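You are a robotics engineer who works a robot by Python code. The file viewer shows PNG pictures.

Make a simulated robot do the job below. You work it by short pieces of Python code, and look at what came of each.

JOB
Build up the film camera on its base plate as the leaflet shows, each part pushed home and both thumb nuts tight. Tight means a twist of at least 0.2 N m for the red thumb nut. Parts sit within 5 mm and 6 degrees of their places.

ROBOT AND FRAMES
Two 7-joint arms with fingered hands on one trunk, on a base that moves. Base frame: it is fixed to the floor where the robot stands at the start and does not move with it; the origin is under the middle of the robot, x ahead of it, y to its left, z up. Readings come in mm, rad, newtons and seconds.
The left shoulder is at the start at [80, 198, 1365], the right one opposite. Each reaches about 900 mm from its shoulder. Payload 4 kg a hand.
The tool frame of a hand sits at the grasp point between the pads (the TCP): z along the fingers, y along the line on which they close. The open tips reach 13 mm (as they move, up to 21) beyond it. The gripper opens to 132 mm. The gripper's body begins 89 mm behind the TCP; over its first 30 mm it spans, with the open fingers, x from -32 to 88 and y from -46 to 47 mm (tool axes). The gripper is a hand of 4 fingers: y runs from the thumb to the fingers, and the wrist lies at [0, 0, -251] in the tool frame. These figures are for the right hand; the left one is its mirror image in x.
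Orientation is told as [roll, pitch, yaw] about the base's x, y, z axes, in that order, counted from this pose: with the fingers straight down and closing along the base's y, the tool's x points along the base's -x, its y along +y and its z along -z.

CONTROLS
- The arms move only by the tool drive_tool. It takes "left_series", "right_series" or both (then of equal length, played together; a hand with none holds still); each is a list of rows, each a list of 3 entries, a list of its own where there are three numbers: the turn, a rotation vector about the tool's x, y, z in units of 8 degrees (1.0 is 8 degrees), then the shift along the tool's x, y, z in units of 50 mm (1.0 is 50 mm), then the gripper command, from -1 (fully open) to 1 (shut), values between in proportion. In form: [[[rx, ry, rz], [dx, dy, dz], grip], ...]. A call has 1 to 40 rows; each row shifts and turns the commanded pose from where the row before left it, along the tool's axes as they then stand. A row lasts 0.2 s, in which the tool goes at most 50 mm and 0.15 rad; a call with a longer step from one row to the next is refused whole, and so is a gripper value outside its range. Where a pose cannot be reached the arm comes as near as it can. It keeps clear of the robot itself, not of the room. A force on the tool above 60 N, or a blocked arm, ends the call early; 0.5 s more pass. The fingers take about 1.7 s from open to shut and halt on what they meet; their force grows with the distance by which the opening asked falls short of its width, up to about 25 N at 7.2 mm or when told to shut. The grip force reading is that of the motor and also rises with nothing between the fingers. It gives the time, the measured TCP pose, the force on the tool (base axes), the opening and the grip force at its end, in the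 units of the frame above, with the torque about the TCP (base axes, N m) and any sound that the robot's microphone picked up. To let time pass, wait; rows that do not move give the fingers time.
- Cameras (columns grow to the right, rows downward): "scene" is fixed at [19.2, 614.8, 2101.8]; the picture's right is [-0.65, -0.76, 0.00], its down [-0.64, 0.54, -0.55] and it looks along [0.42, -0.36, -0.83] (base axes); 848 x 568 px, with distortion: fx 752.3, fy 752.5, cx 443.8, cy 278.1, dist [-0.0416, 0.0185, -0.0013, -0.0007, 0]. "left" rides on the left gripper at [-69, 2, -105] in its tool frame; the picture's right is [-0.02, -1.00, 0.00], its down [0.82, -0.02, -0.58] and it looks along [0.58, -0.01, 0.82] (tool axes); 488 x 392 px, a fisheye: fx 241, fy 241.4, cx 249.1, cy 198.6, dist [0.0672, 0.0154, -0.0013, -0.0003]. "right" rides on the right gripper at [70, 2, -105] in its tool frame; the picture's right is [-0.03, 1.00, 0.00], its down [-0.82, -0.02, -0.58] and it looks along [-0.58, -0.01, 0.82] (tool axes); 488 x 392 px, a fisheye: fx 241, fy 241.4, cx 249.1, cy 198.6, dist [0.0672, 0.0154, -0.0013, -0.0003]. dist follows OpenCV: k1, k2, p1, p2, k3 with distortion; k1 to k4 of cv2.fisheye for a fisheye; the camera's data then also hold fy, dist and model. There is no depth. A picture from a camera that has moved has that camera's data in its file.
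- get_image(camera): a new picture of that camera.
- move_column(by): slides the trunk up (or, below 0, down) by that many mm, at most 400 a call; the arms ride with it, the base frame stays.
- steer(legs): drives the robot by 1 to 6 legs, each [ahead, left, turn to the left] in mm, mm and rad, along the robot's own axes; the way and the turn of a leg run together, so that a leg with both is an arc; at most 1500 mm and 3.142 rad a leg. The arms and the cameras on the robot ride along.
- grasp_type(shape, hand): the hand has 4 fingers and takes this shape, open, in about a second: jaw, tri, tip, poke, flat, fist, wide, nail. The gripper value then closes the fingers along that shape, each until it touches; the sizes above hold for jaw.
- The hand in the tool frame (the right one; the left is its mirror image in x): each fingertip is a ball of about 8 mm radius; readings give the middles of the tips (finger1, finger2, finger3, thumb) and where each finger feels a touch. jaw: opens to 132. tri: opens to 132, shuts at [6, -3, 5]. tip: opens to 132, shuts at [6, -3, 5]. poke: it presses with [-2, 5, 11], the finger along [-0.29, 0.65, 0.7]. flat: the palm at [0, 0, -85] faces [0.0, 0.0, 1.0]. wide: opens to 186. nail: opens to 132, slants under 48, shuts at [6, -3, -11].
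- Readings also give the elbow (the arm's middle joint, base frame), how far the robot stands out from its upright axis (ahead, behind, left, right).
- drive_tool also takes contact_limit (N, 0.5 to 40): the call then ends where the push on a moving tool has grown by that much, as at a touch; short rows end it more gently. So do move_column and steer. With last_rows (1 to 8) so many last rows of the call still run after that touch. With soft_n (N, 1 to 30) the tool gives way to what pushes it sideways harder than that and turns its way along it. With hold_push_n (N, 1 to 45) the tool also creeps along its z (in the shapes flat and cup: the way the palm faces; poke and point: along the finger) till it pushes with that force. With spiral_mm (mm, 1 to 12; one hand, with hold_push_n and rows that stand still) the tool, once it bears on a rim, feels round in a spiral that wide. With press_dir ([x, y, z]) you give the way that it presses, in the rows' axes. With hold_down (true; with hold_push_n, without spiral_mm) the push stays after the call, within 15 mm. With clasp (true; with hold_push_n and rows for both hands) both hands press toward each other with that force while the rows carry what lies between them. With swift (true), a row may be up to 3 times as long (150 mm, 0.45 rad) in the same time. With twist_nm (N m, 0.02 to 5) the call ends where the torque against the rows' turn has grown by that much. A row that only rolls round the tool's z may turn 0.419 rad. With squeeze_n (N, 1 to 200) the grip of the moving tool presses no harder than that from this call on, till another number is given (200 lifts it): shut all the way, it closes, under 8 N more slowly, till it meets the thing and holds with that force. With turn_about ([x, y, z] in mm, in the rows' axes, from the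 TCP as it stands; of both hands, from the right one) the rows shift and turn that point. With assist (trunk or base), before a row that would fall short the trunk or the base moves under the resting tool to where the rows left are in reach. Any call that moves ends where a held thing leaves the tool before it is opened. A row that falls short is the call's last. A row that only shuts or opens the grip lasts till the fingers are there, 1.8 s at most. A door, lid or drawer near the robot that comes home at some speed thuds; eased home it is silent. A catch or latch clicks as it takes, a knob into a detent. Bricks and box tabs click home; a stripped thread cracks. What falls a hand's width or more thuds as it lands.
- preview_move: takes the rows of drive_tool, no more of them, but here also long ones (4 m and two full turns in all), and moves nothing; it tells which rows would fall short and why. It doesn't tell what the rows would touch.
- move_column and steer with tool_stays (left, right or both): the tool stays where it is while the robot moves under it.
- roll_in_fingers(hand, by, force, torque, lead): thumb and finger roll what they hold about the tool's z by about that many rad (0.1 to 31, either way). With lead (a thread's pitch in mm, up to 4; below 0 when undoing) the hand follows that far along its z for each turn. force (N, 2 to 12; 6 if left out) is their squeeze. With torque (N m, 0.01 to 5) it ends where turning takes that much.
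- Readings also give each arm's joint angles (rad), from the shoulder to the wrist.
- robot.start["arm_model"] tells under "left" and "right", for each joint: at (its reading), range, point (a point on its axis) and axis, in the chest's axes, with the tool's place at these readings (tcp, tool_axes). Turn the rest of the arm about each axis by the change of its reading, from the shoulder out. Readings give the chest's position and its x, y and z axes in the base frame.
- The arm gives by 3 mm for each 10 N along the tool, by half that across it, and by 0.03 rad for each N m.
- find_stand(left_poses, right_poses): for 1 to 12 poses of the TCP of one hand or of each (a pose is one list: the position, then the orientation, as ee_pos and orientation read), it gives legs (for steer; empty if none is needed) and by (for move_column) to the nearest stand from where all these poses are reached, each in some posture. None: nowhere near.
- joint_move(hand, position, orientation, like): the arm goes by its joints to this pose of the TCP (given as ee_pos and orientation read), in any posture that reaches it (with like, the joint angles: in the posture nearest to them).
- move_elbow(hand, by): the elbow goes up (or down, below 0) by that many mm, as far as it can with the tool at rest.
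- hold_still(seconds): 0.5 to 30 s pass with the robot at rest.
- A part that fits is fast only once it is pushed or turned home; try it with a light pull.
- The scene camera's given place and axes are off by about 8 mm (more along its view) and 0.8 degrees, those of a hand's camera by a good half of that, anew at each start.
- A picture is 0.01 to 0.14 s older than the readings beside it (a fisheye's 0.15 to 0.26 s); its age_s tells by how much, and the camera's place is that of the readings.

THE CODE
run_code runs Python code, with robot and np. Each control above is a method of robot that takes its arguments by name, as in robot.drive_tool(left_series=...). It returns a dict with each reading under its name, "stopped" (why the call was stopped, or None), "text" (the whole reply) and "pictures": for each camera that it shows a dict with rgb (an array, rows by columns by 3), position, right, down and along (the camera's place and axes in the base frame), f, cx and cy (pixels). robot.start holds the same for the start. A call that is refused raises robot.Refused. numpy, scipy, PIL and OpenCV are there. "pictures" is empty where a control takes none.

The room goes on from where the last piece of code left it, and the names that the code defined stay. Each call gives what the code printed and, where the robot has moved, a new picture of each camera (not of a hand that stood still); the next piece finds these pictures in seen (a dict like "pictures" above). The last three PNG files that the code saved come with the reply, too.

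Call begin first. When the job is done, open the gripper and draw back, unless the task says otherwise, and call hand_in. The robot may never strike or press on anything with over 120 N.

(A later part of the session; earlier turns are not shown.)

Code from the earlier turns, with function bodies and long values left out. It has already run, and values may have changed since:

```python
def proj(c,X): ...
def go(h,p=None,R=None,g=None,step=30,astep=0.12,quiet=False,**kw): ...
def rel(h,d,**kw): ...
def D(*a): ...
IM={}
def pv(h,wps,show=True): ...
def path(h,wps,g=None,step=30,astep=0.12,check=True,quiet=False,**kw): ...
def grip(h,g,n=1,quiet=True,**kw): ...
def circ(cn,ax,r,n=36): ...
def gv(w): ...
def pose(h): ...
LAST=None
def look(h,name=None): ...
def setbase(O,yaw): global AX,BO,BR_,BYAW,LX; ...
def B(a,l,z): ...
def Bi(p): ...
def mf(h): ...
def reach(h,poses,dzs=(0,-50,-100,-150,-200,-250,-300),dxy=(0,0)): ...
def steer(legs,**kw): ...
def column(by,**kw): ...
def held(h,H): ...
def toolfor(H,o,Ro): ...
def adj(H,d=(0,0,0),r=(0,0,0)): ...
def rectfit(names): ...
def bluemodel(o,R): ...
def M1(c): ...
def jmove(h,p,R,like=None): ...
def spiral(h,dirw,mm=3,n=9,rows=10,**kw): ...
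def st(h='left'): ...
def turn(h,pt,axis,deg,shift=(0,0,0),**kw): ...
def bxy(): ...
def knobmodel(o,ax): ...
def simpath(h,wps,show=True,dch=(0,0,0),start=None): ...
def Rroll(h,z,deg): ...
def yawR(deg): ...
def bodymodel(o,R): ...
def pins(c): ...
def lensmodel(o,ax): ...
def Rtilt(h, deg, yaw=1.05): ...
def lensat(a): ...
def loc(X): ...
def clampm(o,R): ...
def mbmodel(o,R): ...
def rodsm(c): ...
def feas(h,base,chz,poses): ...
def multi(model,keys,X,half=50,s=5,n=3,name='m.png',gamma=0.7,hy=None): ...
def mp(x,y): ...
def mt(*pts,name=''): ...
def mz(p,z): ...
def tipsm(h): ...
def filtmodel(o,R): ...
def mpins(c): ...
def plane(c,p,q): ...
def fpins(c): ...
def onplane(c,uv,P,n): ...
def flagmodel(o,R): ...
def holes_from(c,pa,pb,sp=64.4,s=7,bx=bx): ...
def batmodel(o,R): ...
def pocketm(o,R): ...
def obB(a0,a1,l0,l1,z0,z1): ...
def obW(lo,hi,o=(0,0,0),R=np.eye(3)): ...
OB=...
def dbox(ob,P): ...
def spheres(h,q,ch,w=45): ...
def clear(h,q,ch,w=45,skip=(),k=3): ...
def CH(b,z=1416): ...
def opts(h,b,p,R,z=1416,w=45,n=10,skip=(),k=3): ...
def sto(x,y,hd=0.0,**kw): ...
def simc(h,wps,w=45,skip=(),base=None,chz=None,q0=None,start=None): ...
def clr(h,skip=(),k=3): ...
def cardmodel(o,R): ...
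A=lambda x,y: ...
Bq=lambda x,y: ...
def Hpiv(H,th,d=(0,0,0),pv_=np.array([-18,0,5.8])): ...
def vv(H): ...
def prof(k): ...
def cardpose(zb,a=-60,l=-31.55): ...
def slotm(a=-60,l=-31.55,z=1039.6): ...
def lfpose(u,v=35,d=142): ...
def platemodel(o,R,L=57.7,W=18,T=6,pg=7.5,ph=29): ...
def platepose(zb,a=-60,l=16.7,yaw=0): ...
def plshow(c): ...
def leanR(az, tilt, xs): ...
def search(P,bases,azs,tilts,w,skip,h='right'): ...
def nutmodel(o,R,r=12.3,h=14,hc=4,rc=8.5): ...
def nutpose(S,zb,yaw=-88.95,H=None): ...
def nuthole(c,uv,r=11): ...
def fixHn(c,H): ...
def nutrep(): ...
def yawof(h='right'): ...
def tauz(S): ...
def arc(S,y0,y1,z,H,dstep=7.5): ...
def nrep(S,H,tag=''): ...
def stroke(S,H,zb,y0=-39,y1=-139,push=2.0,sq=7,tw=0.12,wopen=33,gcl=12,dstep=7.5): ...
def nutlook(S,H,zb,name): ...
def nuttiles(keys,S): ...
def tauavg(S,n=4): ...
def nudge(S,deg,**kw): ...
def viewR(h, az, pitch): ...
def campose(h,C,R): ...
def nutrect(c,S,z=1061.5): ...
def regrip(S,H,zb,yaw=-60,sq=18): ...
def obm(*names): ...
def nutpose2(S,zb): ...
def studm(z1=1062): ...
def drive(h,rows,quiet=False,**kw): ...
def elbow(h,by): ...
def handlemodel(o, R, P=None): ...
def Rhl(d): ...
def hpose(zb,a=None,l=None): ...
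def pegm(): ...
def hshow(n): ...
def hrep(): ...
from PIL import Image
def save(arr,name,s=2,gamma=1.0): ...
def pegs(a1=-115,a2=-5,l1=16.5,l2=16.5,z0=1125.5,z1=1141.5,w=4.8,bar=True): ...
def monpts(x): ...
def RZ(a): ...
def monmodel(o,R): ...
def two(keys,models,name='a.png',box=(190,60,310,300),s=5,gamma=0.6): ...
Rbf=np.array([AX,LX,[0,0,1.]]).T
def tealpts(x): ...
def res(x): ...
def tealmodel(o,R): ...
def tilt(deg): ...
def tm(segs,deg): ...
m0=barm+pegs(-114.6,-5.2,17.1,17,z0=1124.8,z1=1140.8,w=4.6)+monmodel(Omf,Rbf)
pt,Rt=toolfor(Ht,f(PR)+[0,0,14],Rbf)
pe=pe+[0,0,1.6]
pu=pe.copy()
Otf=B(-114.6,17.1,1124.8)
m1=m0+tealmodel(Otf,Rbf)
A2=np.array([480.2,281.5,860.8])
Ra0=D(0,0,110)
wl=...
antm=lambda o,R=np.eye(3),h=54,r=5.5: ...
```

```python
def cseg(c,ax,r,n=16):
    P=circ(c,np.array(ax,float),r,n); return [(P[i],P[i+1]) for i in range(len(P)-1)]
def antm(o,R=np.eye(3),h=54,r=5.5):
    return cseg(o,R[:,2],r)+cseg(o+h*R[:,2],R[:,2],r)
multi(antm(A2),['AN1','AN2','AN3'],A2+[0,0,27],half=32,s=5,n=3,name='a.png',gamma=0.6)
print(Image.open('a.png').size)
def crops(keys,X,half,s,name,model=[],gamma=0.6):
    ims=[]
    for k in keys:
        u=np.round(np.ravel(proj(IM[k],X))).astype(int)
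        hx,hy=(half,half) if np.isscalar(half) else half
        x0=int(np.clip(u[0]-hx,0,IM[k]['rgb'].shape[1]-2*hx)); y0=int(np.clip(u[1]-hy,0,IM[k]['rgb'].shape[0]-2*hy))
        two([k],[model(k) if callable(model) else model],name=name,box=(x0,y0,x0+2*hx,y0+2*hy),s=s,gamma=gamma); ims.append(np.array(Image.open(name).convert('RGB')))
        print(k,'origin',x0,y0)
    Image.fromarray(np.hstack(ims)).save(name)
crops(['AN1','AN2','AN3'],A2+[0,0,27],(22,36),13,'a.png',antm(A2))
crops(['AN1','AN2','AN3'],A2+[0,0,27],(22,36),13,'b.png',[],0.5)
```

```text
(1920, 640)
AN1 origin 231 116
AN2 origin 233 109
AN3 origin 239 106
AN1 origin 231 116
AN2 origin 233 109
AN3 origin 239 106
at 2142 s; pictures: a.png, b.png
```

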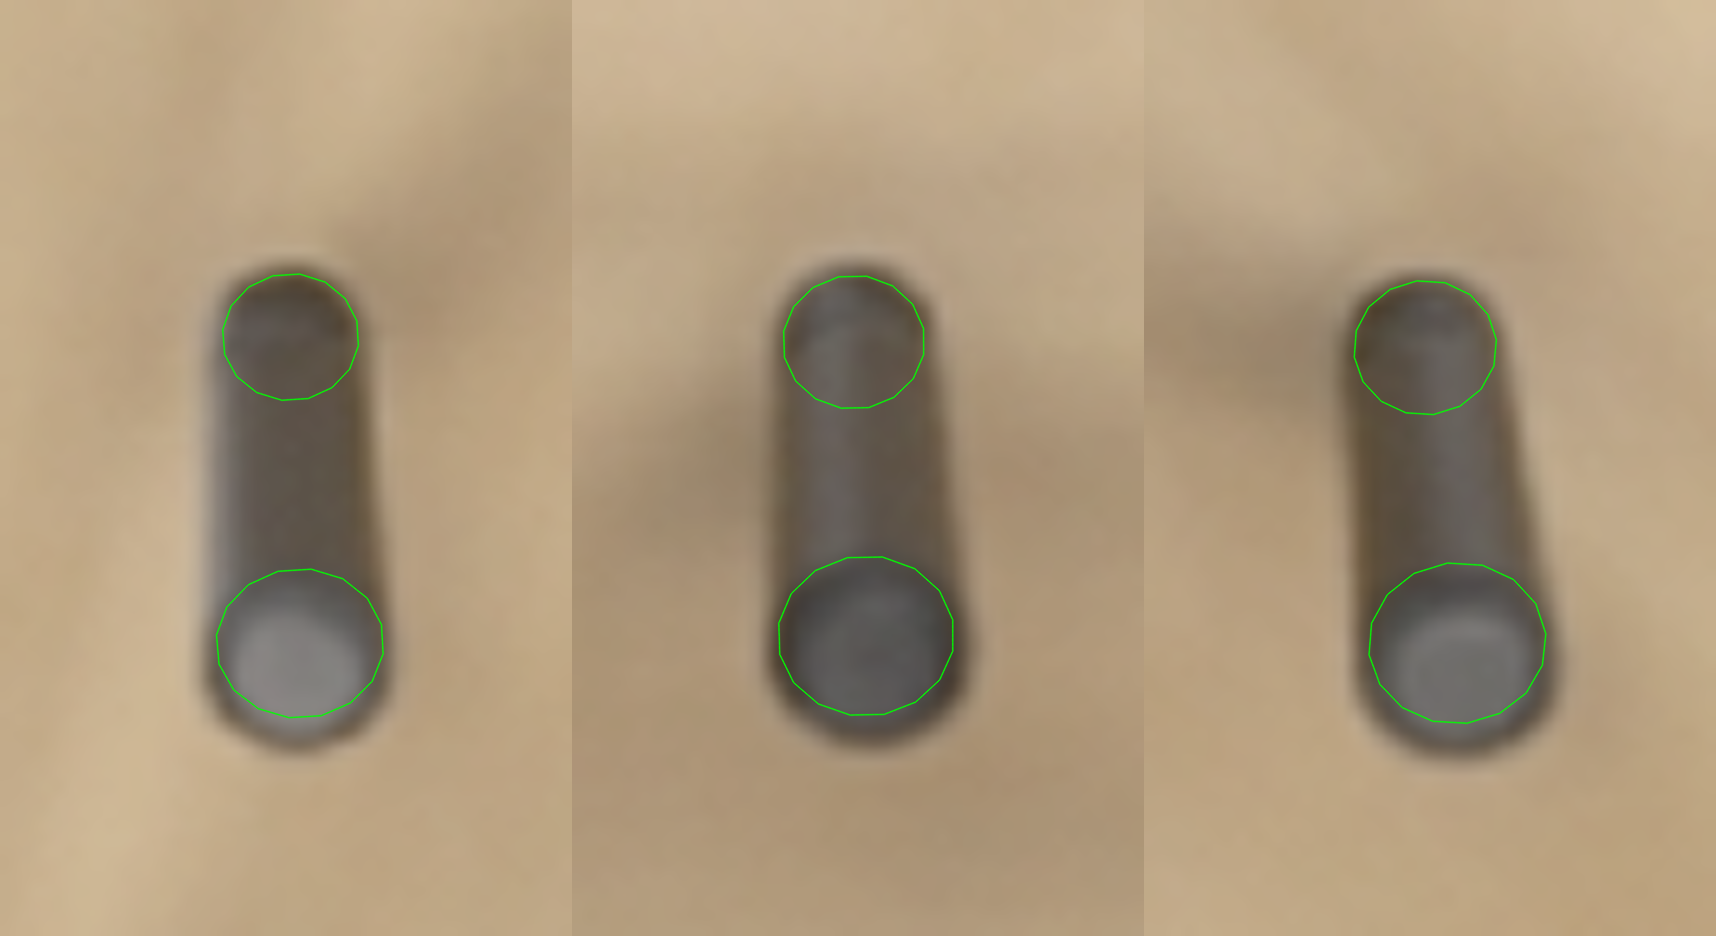

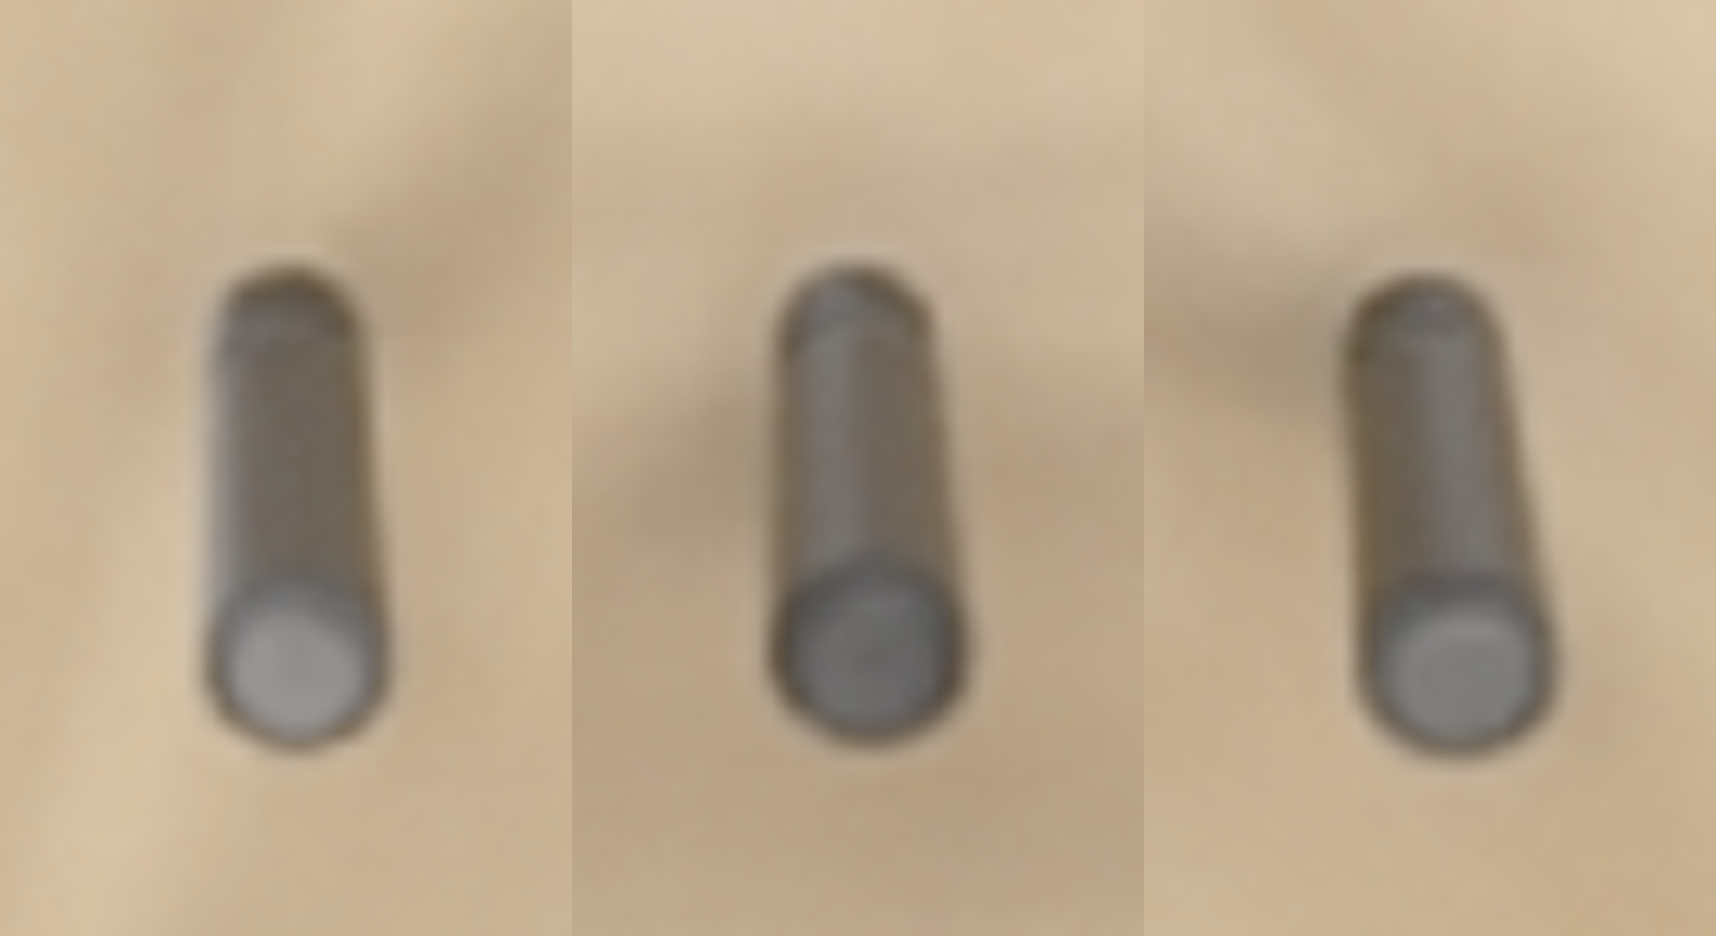

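```python
AH,AR=57.3,6.1
A2=np.array([480.2,281.5,860.8])
Rg=D(0,0,112)
pg=A2+[0,0,45.4]-Rg@np.array([18,-0.2,0])
simc('left',[(pg+[0,0,70],Rg),(pg,Rg)],w=36)
go('left',pg+[0,0,70],Rg,g=gv(36))
go('left',pg+[0,0,30],Rg,step=10); look('left','AN4')
go('left',pg,Rg,step=5,contact_limit=2.5); look('left','AN5')
print(LAST.get('left_fingertips'))
def tipm(h,k=None):
    p,R=pose(h); s=[]
    for t in LAST[h+'_fingertips']:
        s+=cseg(p+R@np.array(t),R[:,2],8)
    return s
crops(['AN4','AN5'],A2+[0,0,35],(60,70),7,'a.png',antm(A2,h=AH,r=AR))
```

```text
[ 0.38 -0.2   1.17  0.8   0.79 -2.22 -2.35] err 0.0 m6 2.05 [(46, 'ant2', 'f+18tip'), (49, 'ant2', 'f-18tip'), (65, 'ant2', 'f+18')]
[ 0.38 -0.14  0.96  0.8   0.66 -1.99 -2.48] err 0.0 m6 1.99 [(8, 'ant2', 'f+18tip'), (16, 'ant2', 'f+18'), (26, 'ant2', 'f-18tip')]
left t 2146.2 p [472.3 297.5 976. ] z [0.005, 0.002, -1.0] x [0.371, -0.928, 0.0] F [0.3 0.1 0.1] T [0.   0.03 0.02] open 37.0 gf 0.1 stop None
left t 2147.5 p [473.8 298.1 936.2] z [0.001, -0.001, -1.0] x [0.374, -0.927, 0.001] F [-0.5 -1.  -0.1] T [ 0.01 -0.02 -0.03] open 37.1 gf 0.0 stop None
left t 2149.5 p [473.1 298.3 905.9] z [-0.001, -0.001, -1.0] x [0.382, -0.924, 0.001] F [ 0.  -0.8  0.2] T [-0.01 -0.01 -0.04] open 37.1 gf 0.0 stop None
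[[-17.8, 25.9, 4.7], [18.2, 26.4, 4.4], [17.6, -26.3, 4.9], [-19.6, -25.3, 4.8]]
AN4 origin 194 108
AN5 origin 195 133
at 2150 s; pictures: scene, left, a.png
```

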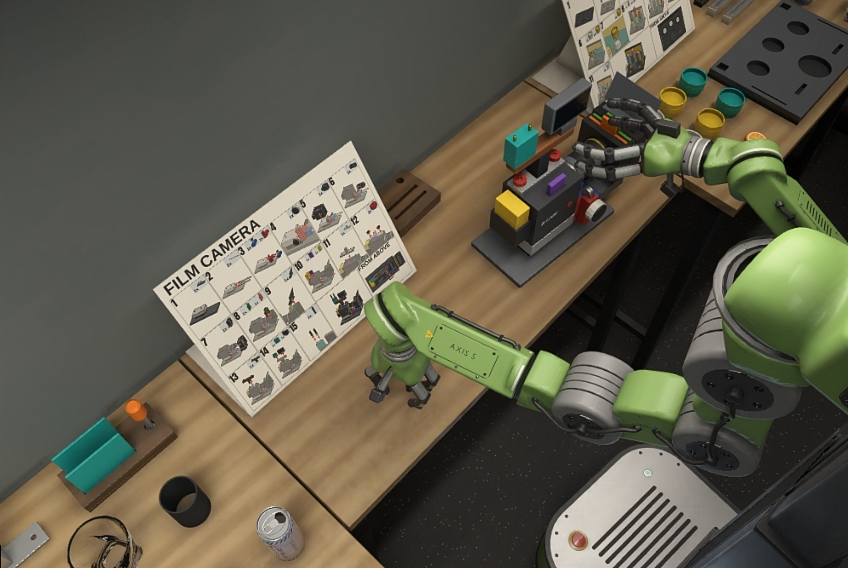

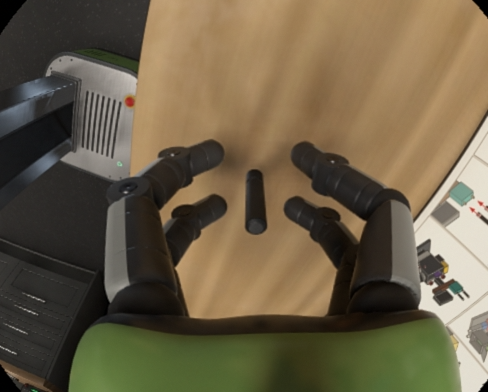

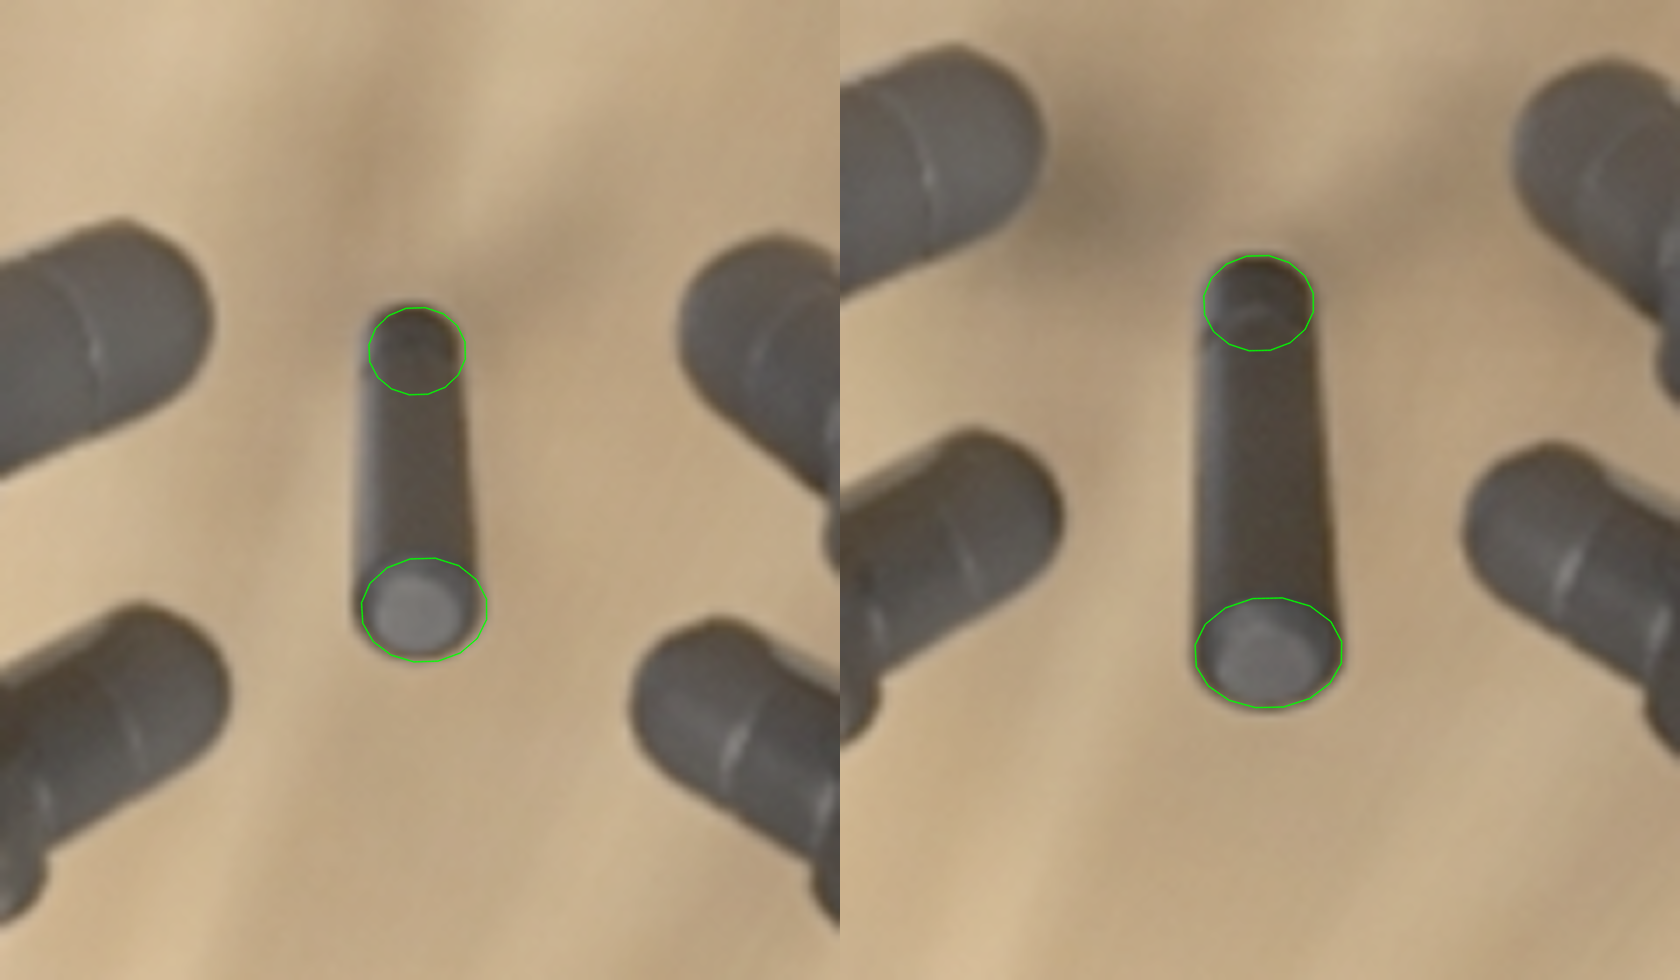

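```python
grip('left',gv(20),1); look('left','AN6')
grip('left',gv(4.4),3,squeeze_n=7); print(LAST['left_opening'],LAST['left_grasp_force'],LAST['left_fingertips'], [ (k,v) for k,v in LAST.items() if 'touch' in k])
look('left','AN7')
p,R=pose('left'); Ha=(R.T@(A2-p),R.T@np.eye(3)); print(Ha[0])
crops(['AN6','AN7'],A2+[0,0,35],(60,70),7,'a.png',antm(A2,h=AH,r=AR))
```

```text
8.9 7.1 [[-17.8, 6.2, 1.5], [18.2, 11.8, 4.3], [18.0, -11.4, 5.1], [-18.9, -6.8, 3.3]] [('left_touch', [None, [17.4, 7.1, 4.4], [18.1, -6.1, 5.2], None])]
[18.48 -0.28 44.76]
AN6 origin 195 133
AN7 origin 195 134
at 2153 s; pictures: scene, left, a.png
```

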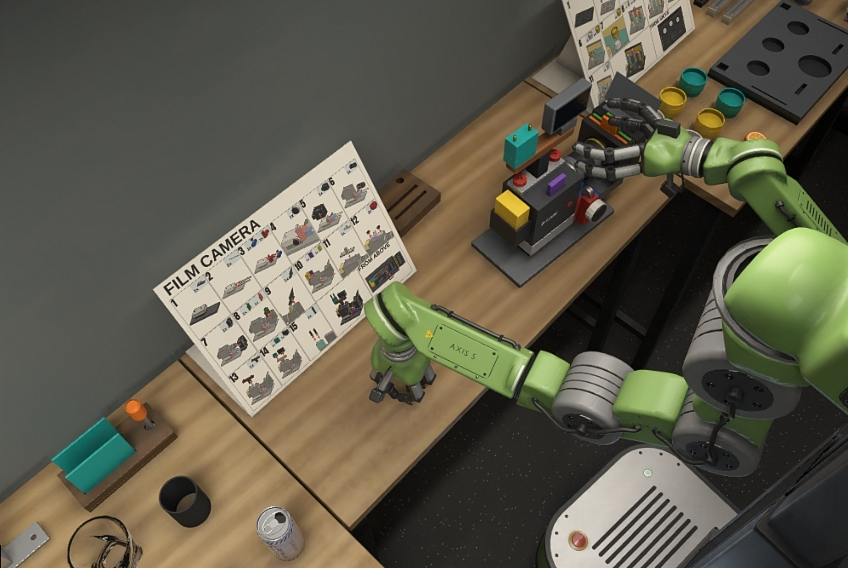

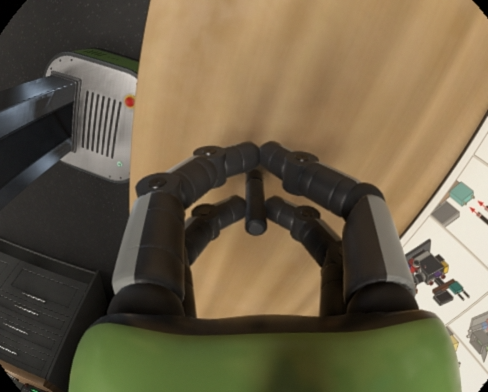

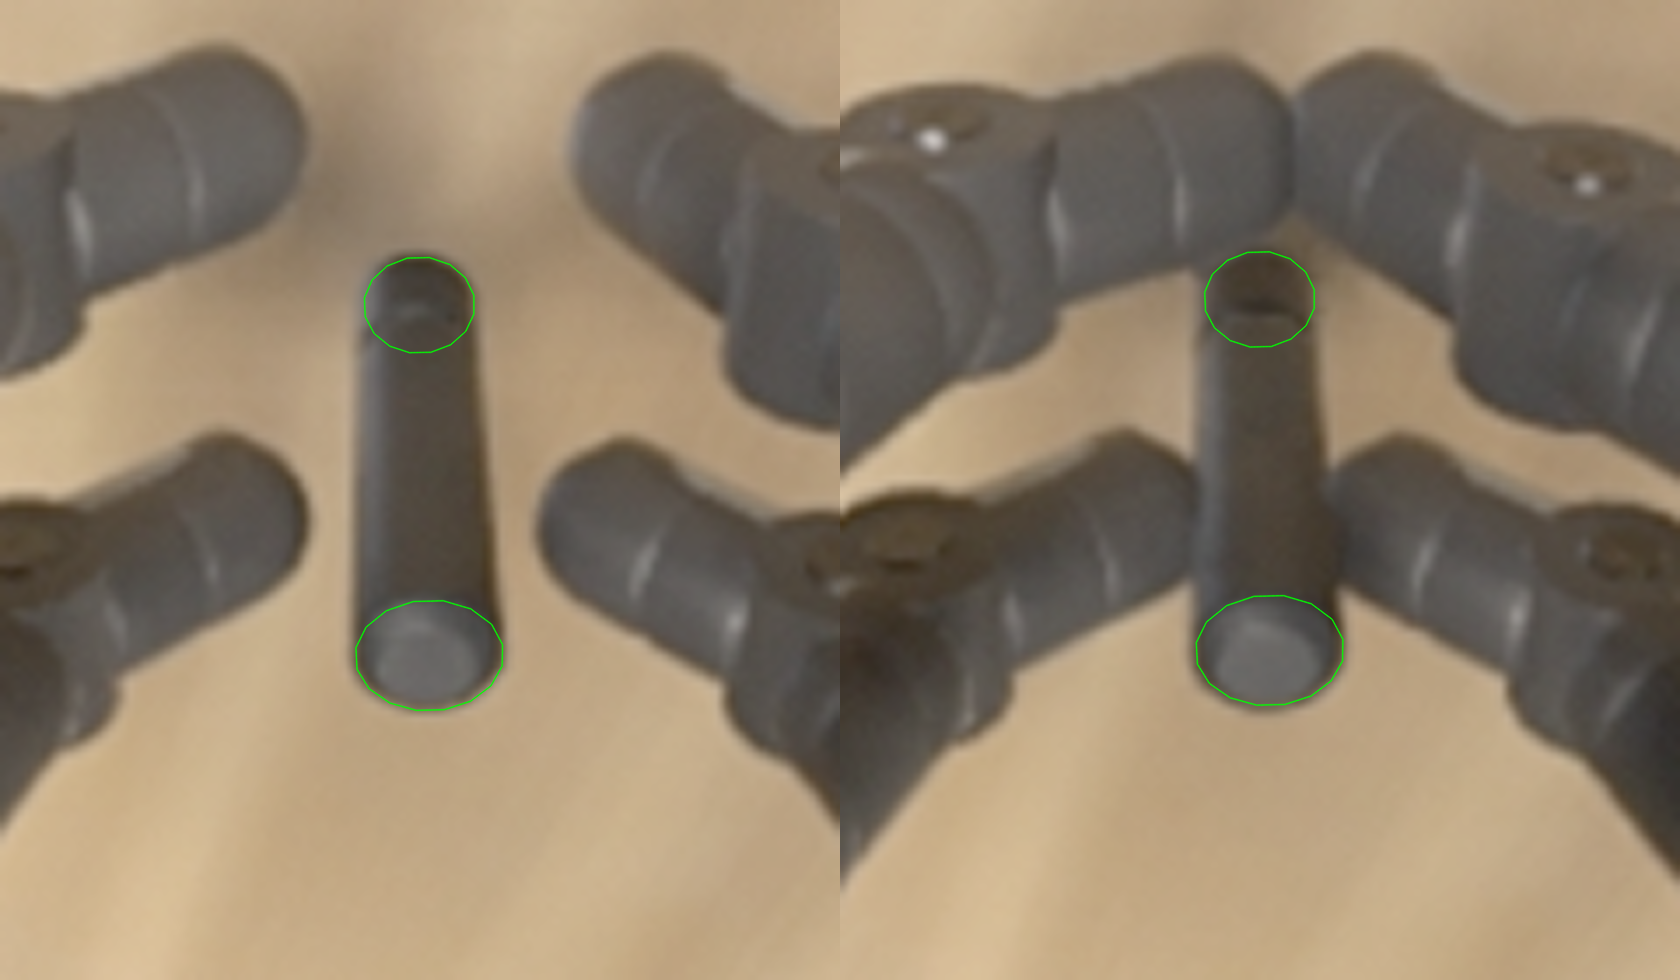

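```python
rel('left',[0,0,15],step=5); look('left','AN8')
o,Ro=held('left',Ha)
crops(['AN8'],o+[0,0,35],(60,70),7,'a.png',antm(o,Ro,h=AH,r=AR))
PINF=B(-114.4+17.9,17.5,1189.8); PINR=B(-114.4-17.9,17.5,1189.8)
def pinm(P): return cseg(P,[0,0,1],2.9,12)+cseg(P-[0,0,10],[0,0,1],2.9,12)
crops(['AN0','SV8','SV7'],(PINF+PINR)/2,(36,42),8,'b.png',pinm(PINF)+pinm(PINR))
# desired: same tool tilt as at the grasp, yaw 91
p,R=pose('left'); Rt=RZ(np.radians(91.05-112))@R
Rant=Rt@Ha[1]; pt=PINF+[0,0,12]-Rt@Ha[0]; print(pt,Rant.round(3))
wl=[(np.array([500,280,1050.]),R),(np.array([590,200,1200.]),Rt),(np.array([600,60,1245.]),Rt),(pt,Rt)]
OB.pop('ant2'); simc('left',wl,w=10); pv('left',wl)
```

```text
left t 2154.2 p [472.9 298.5 920.6] z [0.0, -0.001, -1.0] x [0.381, -0.925, 0.001] F [-0.4  0.4 -0.1] T [ 0.04  0.06 -0.02] open 8.9 gf 6.9 stop None
AN8 origin 195 134
AN0 origin 222 105
SV8 origin 266 92
SV7 origin 267 115
[ 590.26  -69.98 1246.53] [[ 0.93  0.36 -0.  ]
 [-0.36  0.93  0.  ]
 [ 0.    0.    1.  ]]
[ 0.32 -0.12  1.34  0.67  0.93 -2.43 -2.14] err 0.0 m6 2.14 [(80, 'table', 'f+18tip'), (80, 'table', 'f-18tip'), (97, 'table', 'f+18')]
[ 0.12  0.47  1.33  0.22  1.16 -2.71 -2.08] err 0.0 m6 2.49 [(202, 'table', 'f+18tip'), (202, 'table', 'f-18tip'), (204, 'leaf', 'f+18')]
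[-0.15  0.66  1.3   0.07  1.19 -2.74 -1.78] err 0.0 m6 2.71 [(91, 'teal', 'f+18tip'), (99, 'teal', 'f+18'), (123, 'teal', 'f-18tip')]
[-0.38  0.81  1.11  0.07  1.11 -2.65 -1.62] err 0.0 m6 2.65 [(42, 'teal', 'f+18tip'), (43, 'teal', 'f-18tip'), (49, 'mon', 'f+18tip')]
preview 15 ['every row is in reach']
at 2155 s; pictures: scene, left, a.png, b.png
```

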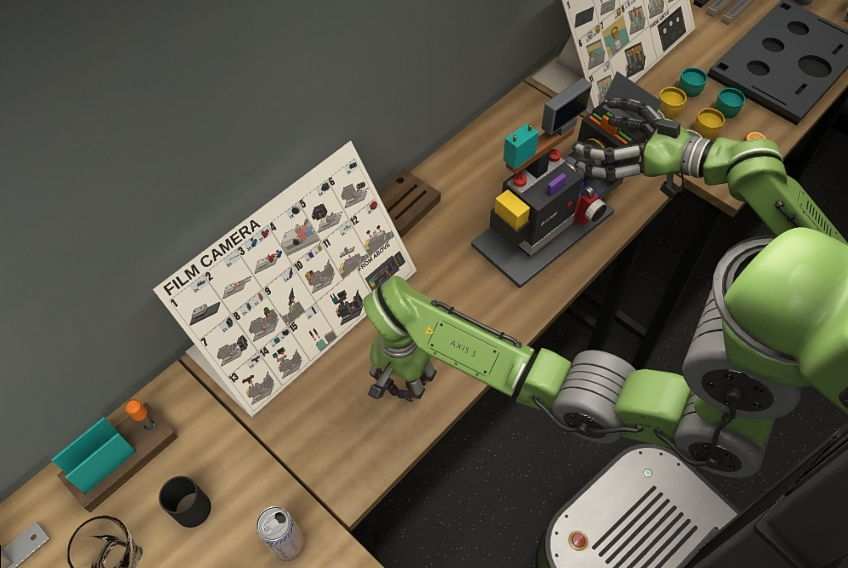

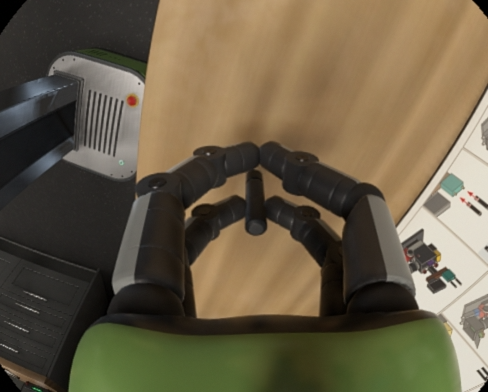

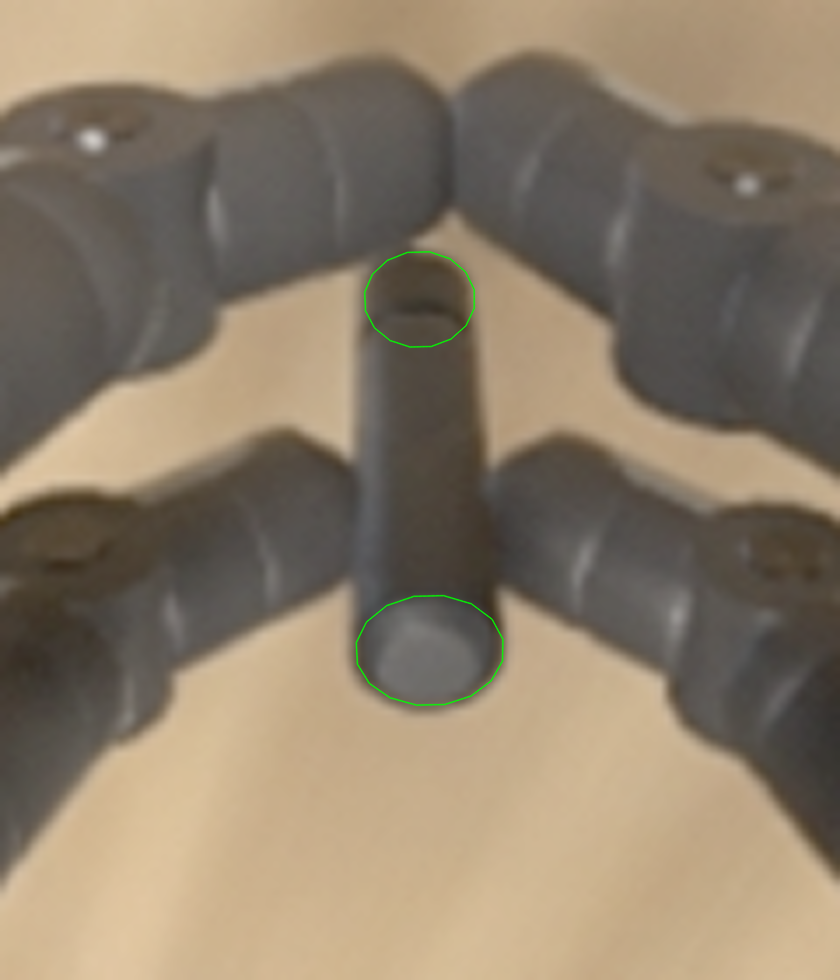

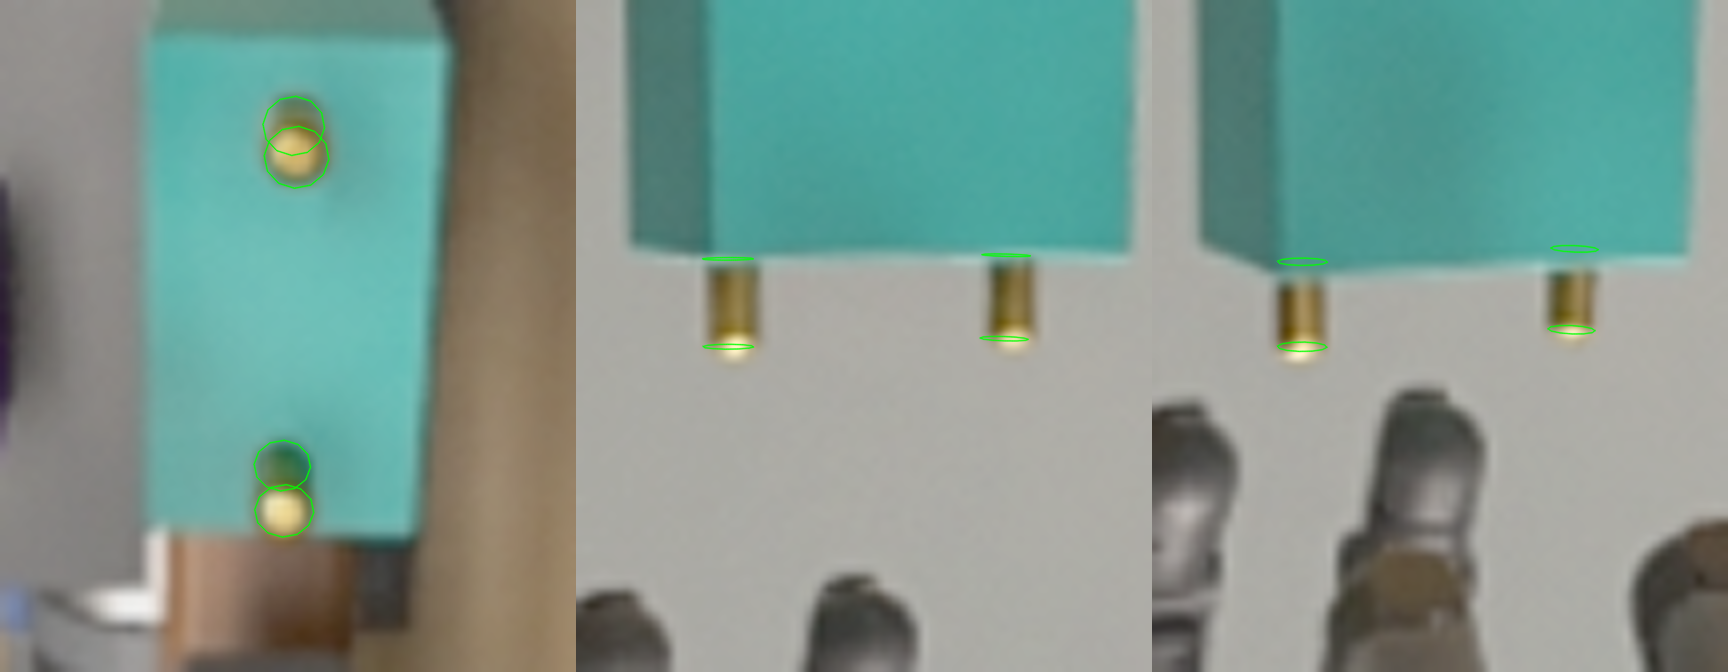

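```python
path('left',wl[:3],step=20)
o,Ro=held('left',Ha); print('bottom',Bi(o))
assert o[2]>1197
go('left',pt,Rt,step=12); look('left','AN9'); look('right','SV9')
o,Ro=held('left',Ha); print('bottom',Bi(o))
mdl=antm(o,Ro,h=AH,r=AR)+pinm(PINF)+pinm(PINR)
crops(['AN9','SV9'],o+[0,0,10],(50,60),8,'a.png',mdl)
crops(['AN9','SV9'],o+[0,0,10],(50,60),8,'b.png',[])
```

```text
left t 2160.6 p [ 600.7   60.2 1244. ] z [-0.0, -0.001, -1.0] x [0.025, -1.0, 0.001] F [ 0.5 -0.2 -0.4] T [-0.02 -0.01  0.02] open 8.8 gf 7.0 stop None
bottom [-226.48   30.25 1199.24]
left t 2164.0 p [ 589.8  -69.7 1246.9] z [-0.0, -0.001, -1.0] x [0.025, -1.0, 0.001] F [-0.7  0.9  0.1] T [-0.01  0.03  0.01] open 8.8 gf 7.0 stop None
bottom [ -96.83   16.8  1202.57]
AN9 origin 205 123
SV9 origin 235 99
AN9 origin 205 123
SV9 origin 235 99
at 2165 s; pictures: scene, left, a.png, b.png
```

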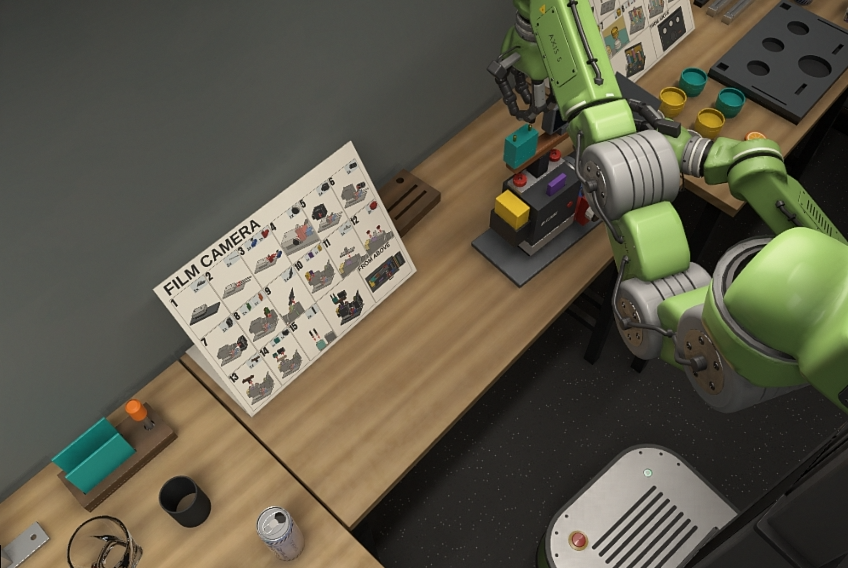

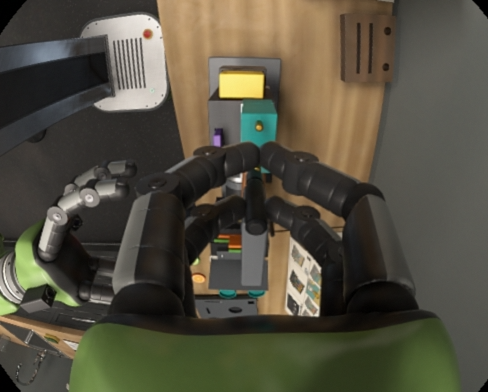

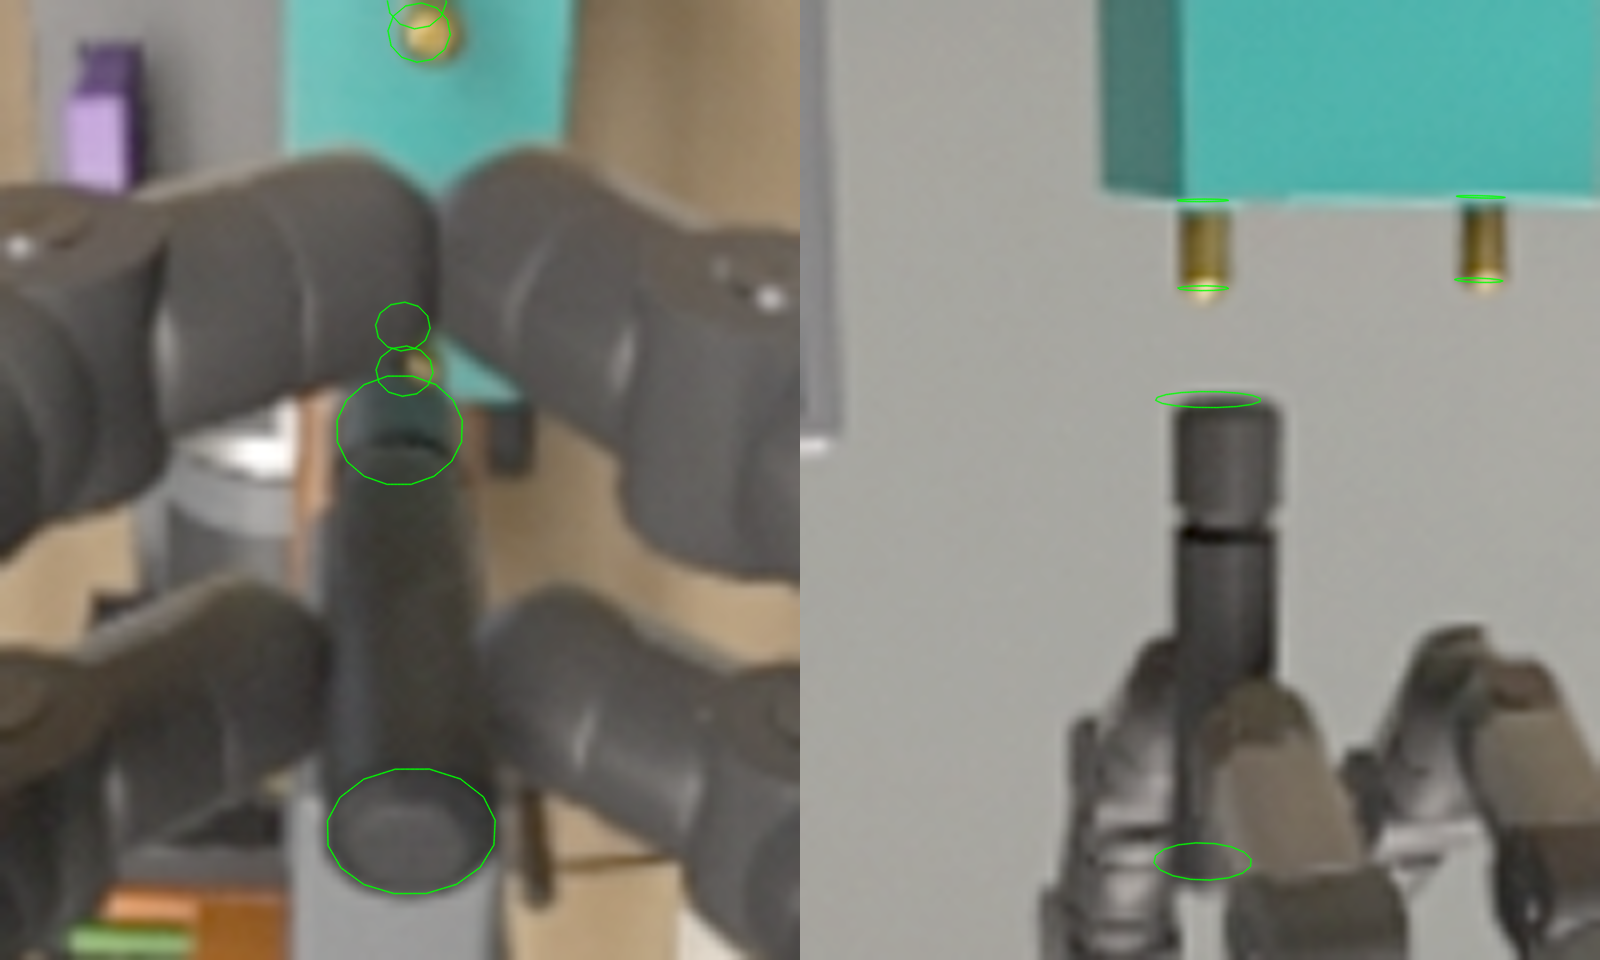

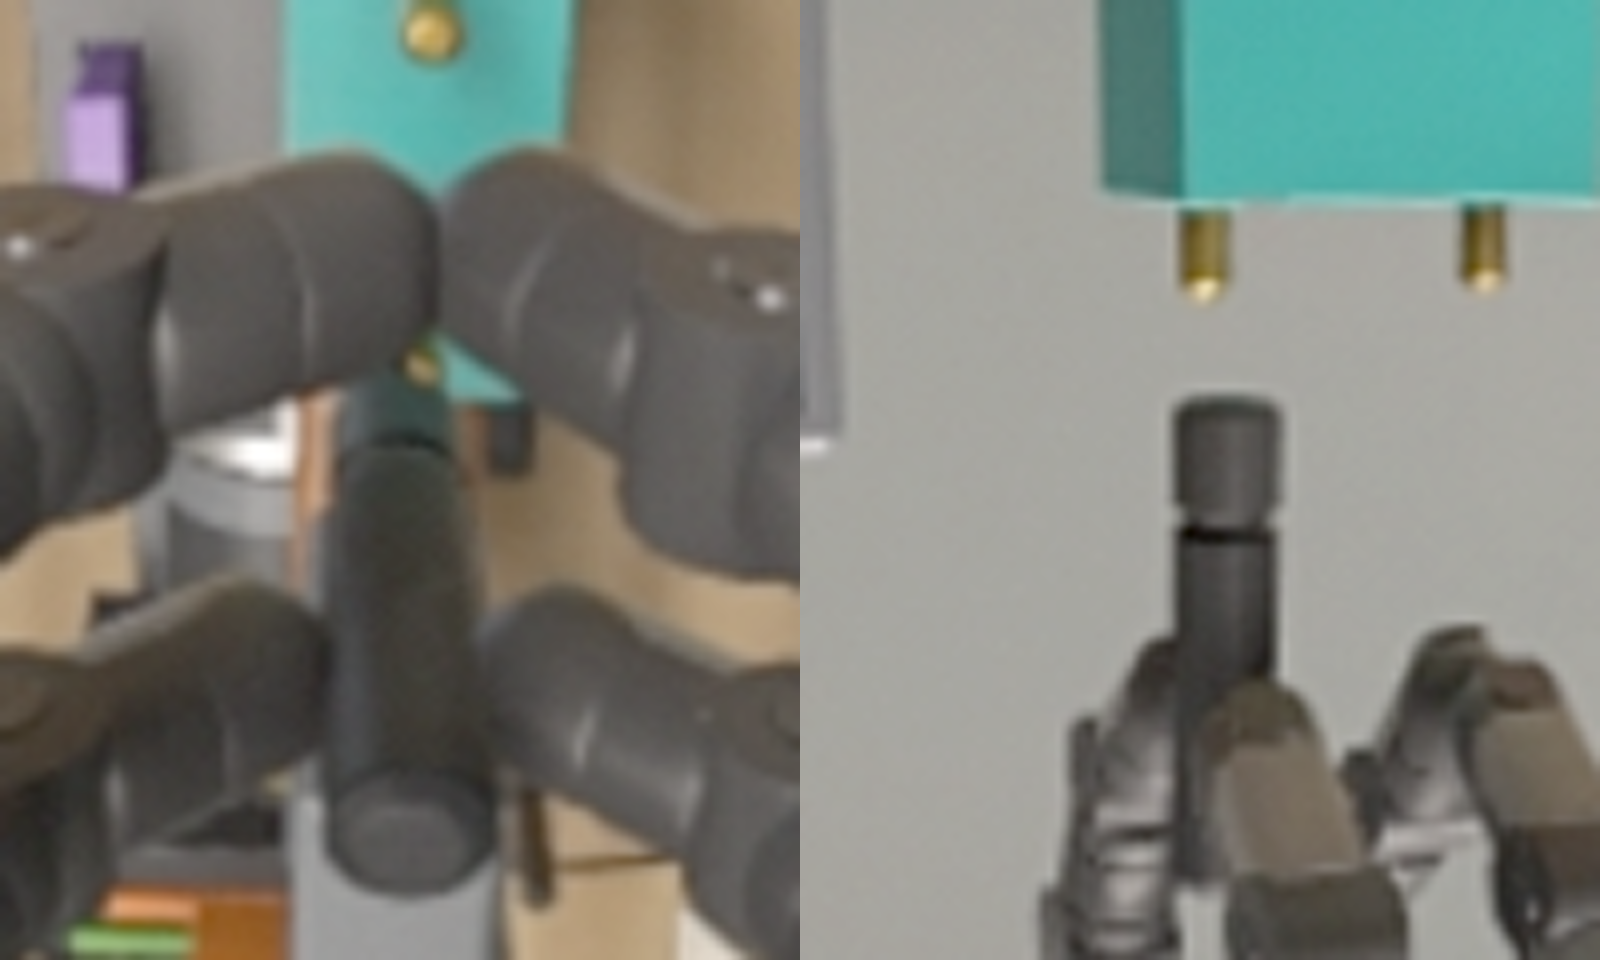

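```python
pc=pt+1.9*LX+1.9*AX-[0,0,7.5]
go('left',pc,Rt,step=3); look('left','AN10'); look('right','SV10')
o,Ro=held('left',Ha); print('bottom',Bi(o))
mdl=antm(o,Ro,h=AH,r=AR)+pinm(PINF)+pinm(PINR)
crops(['AN10','SV10'],o+[0,0,-8],(36,56),11,'a.png',mdl)
crops(['AN10','SV10'],o+[0,0,-8],(36,56),11,'b.png',[])
```

```text
left t 2165.9 p [ 592.2  -71.7 1239.2] z [-0.0, -0.001, -1.0] x [0.025, -1.0, 0.001] F [-0.4 -0.3  0.8] T [-0.03  0.02  0.01] open 8.8 gf 7.1 stop None
bottom [ -94.67   19.31 1194.33]
AN10 origin 218 115
SV10 origin 246 74
AN10 origin 218 115
SV10 origin 246 74
at 2167 s; pictures: scene, left, a.png, b.png
```

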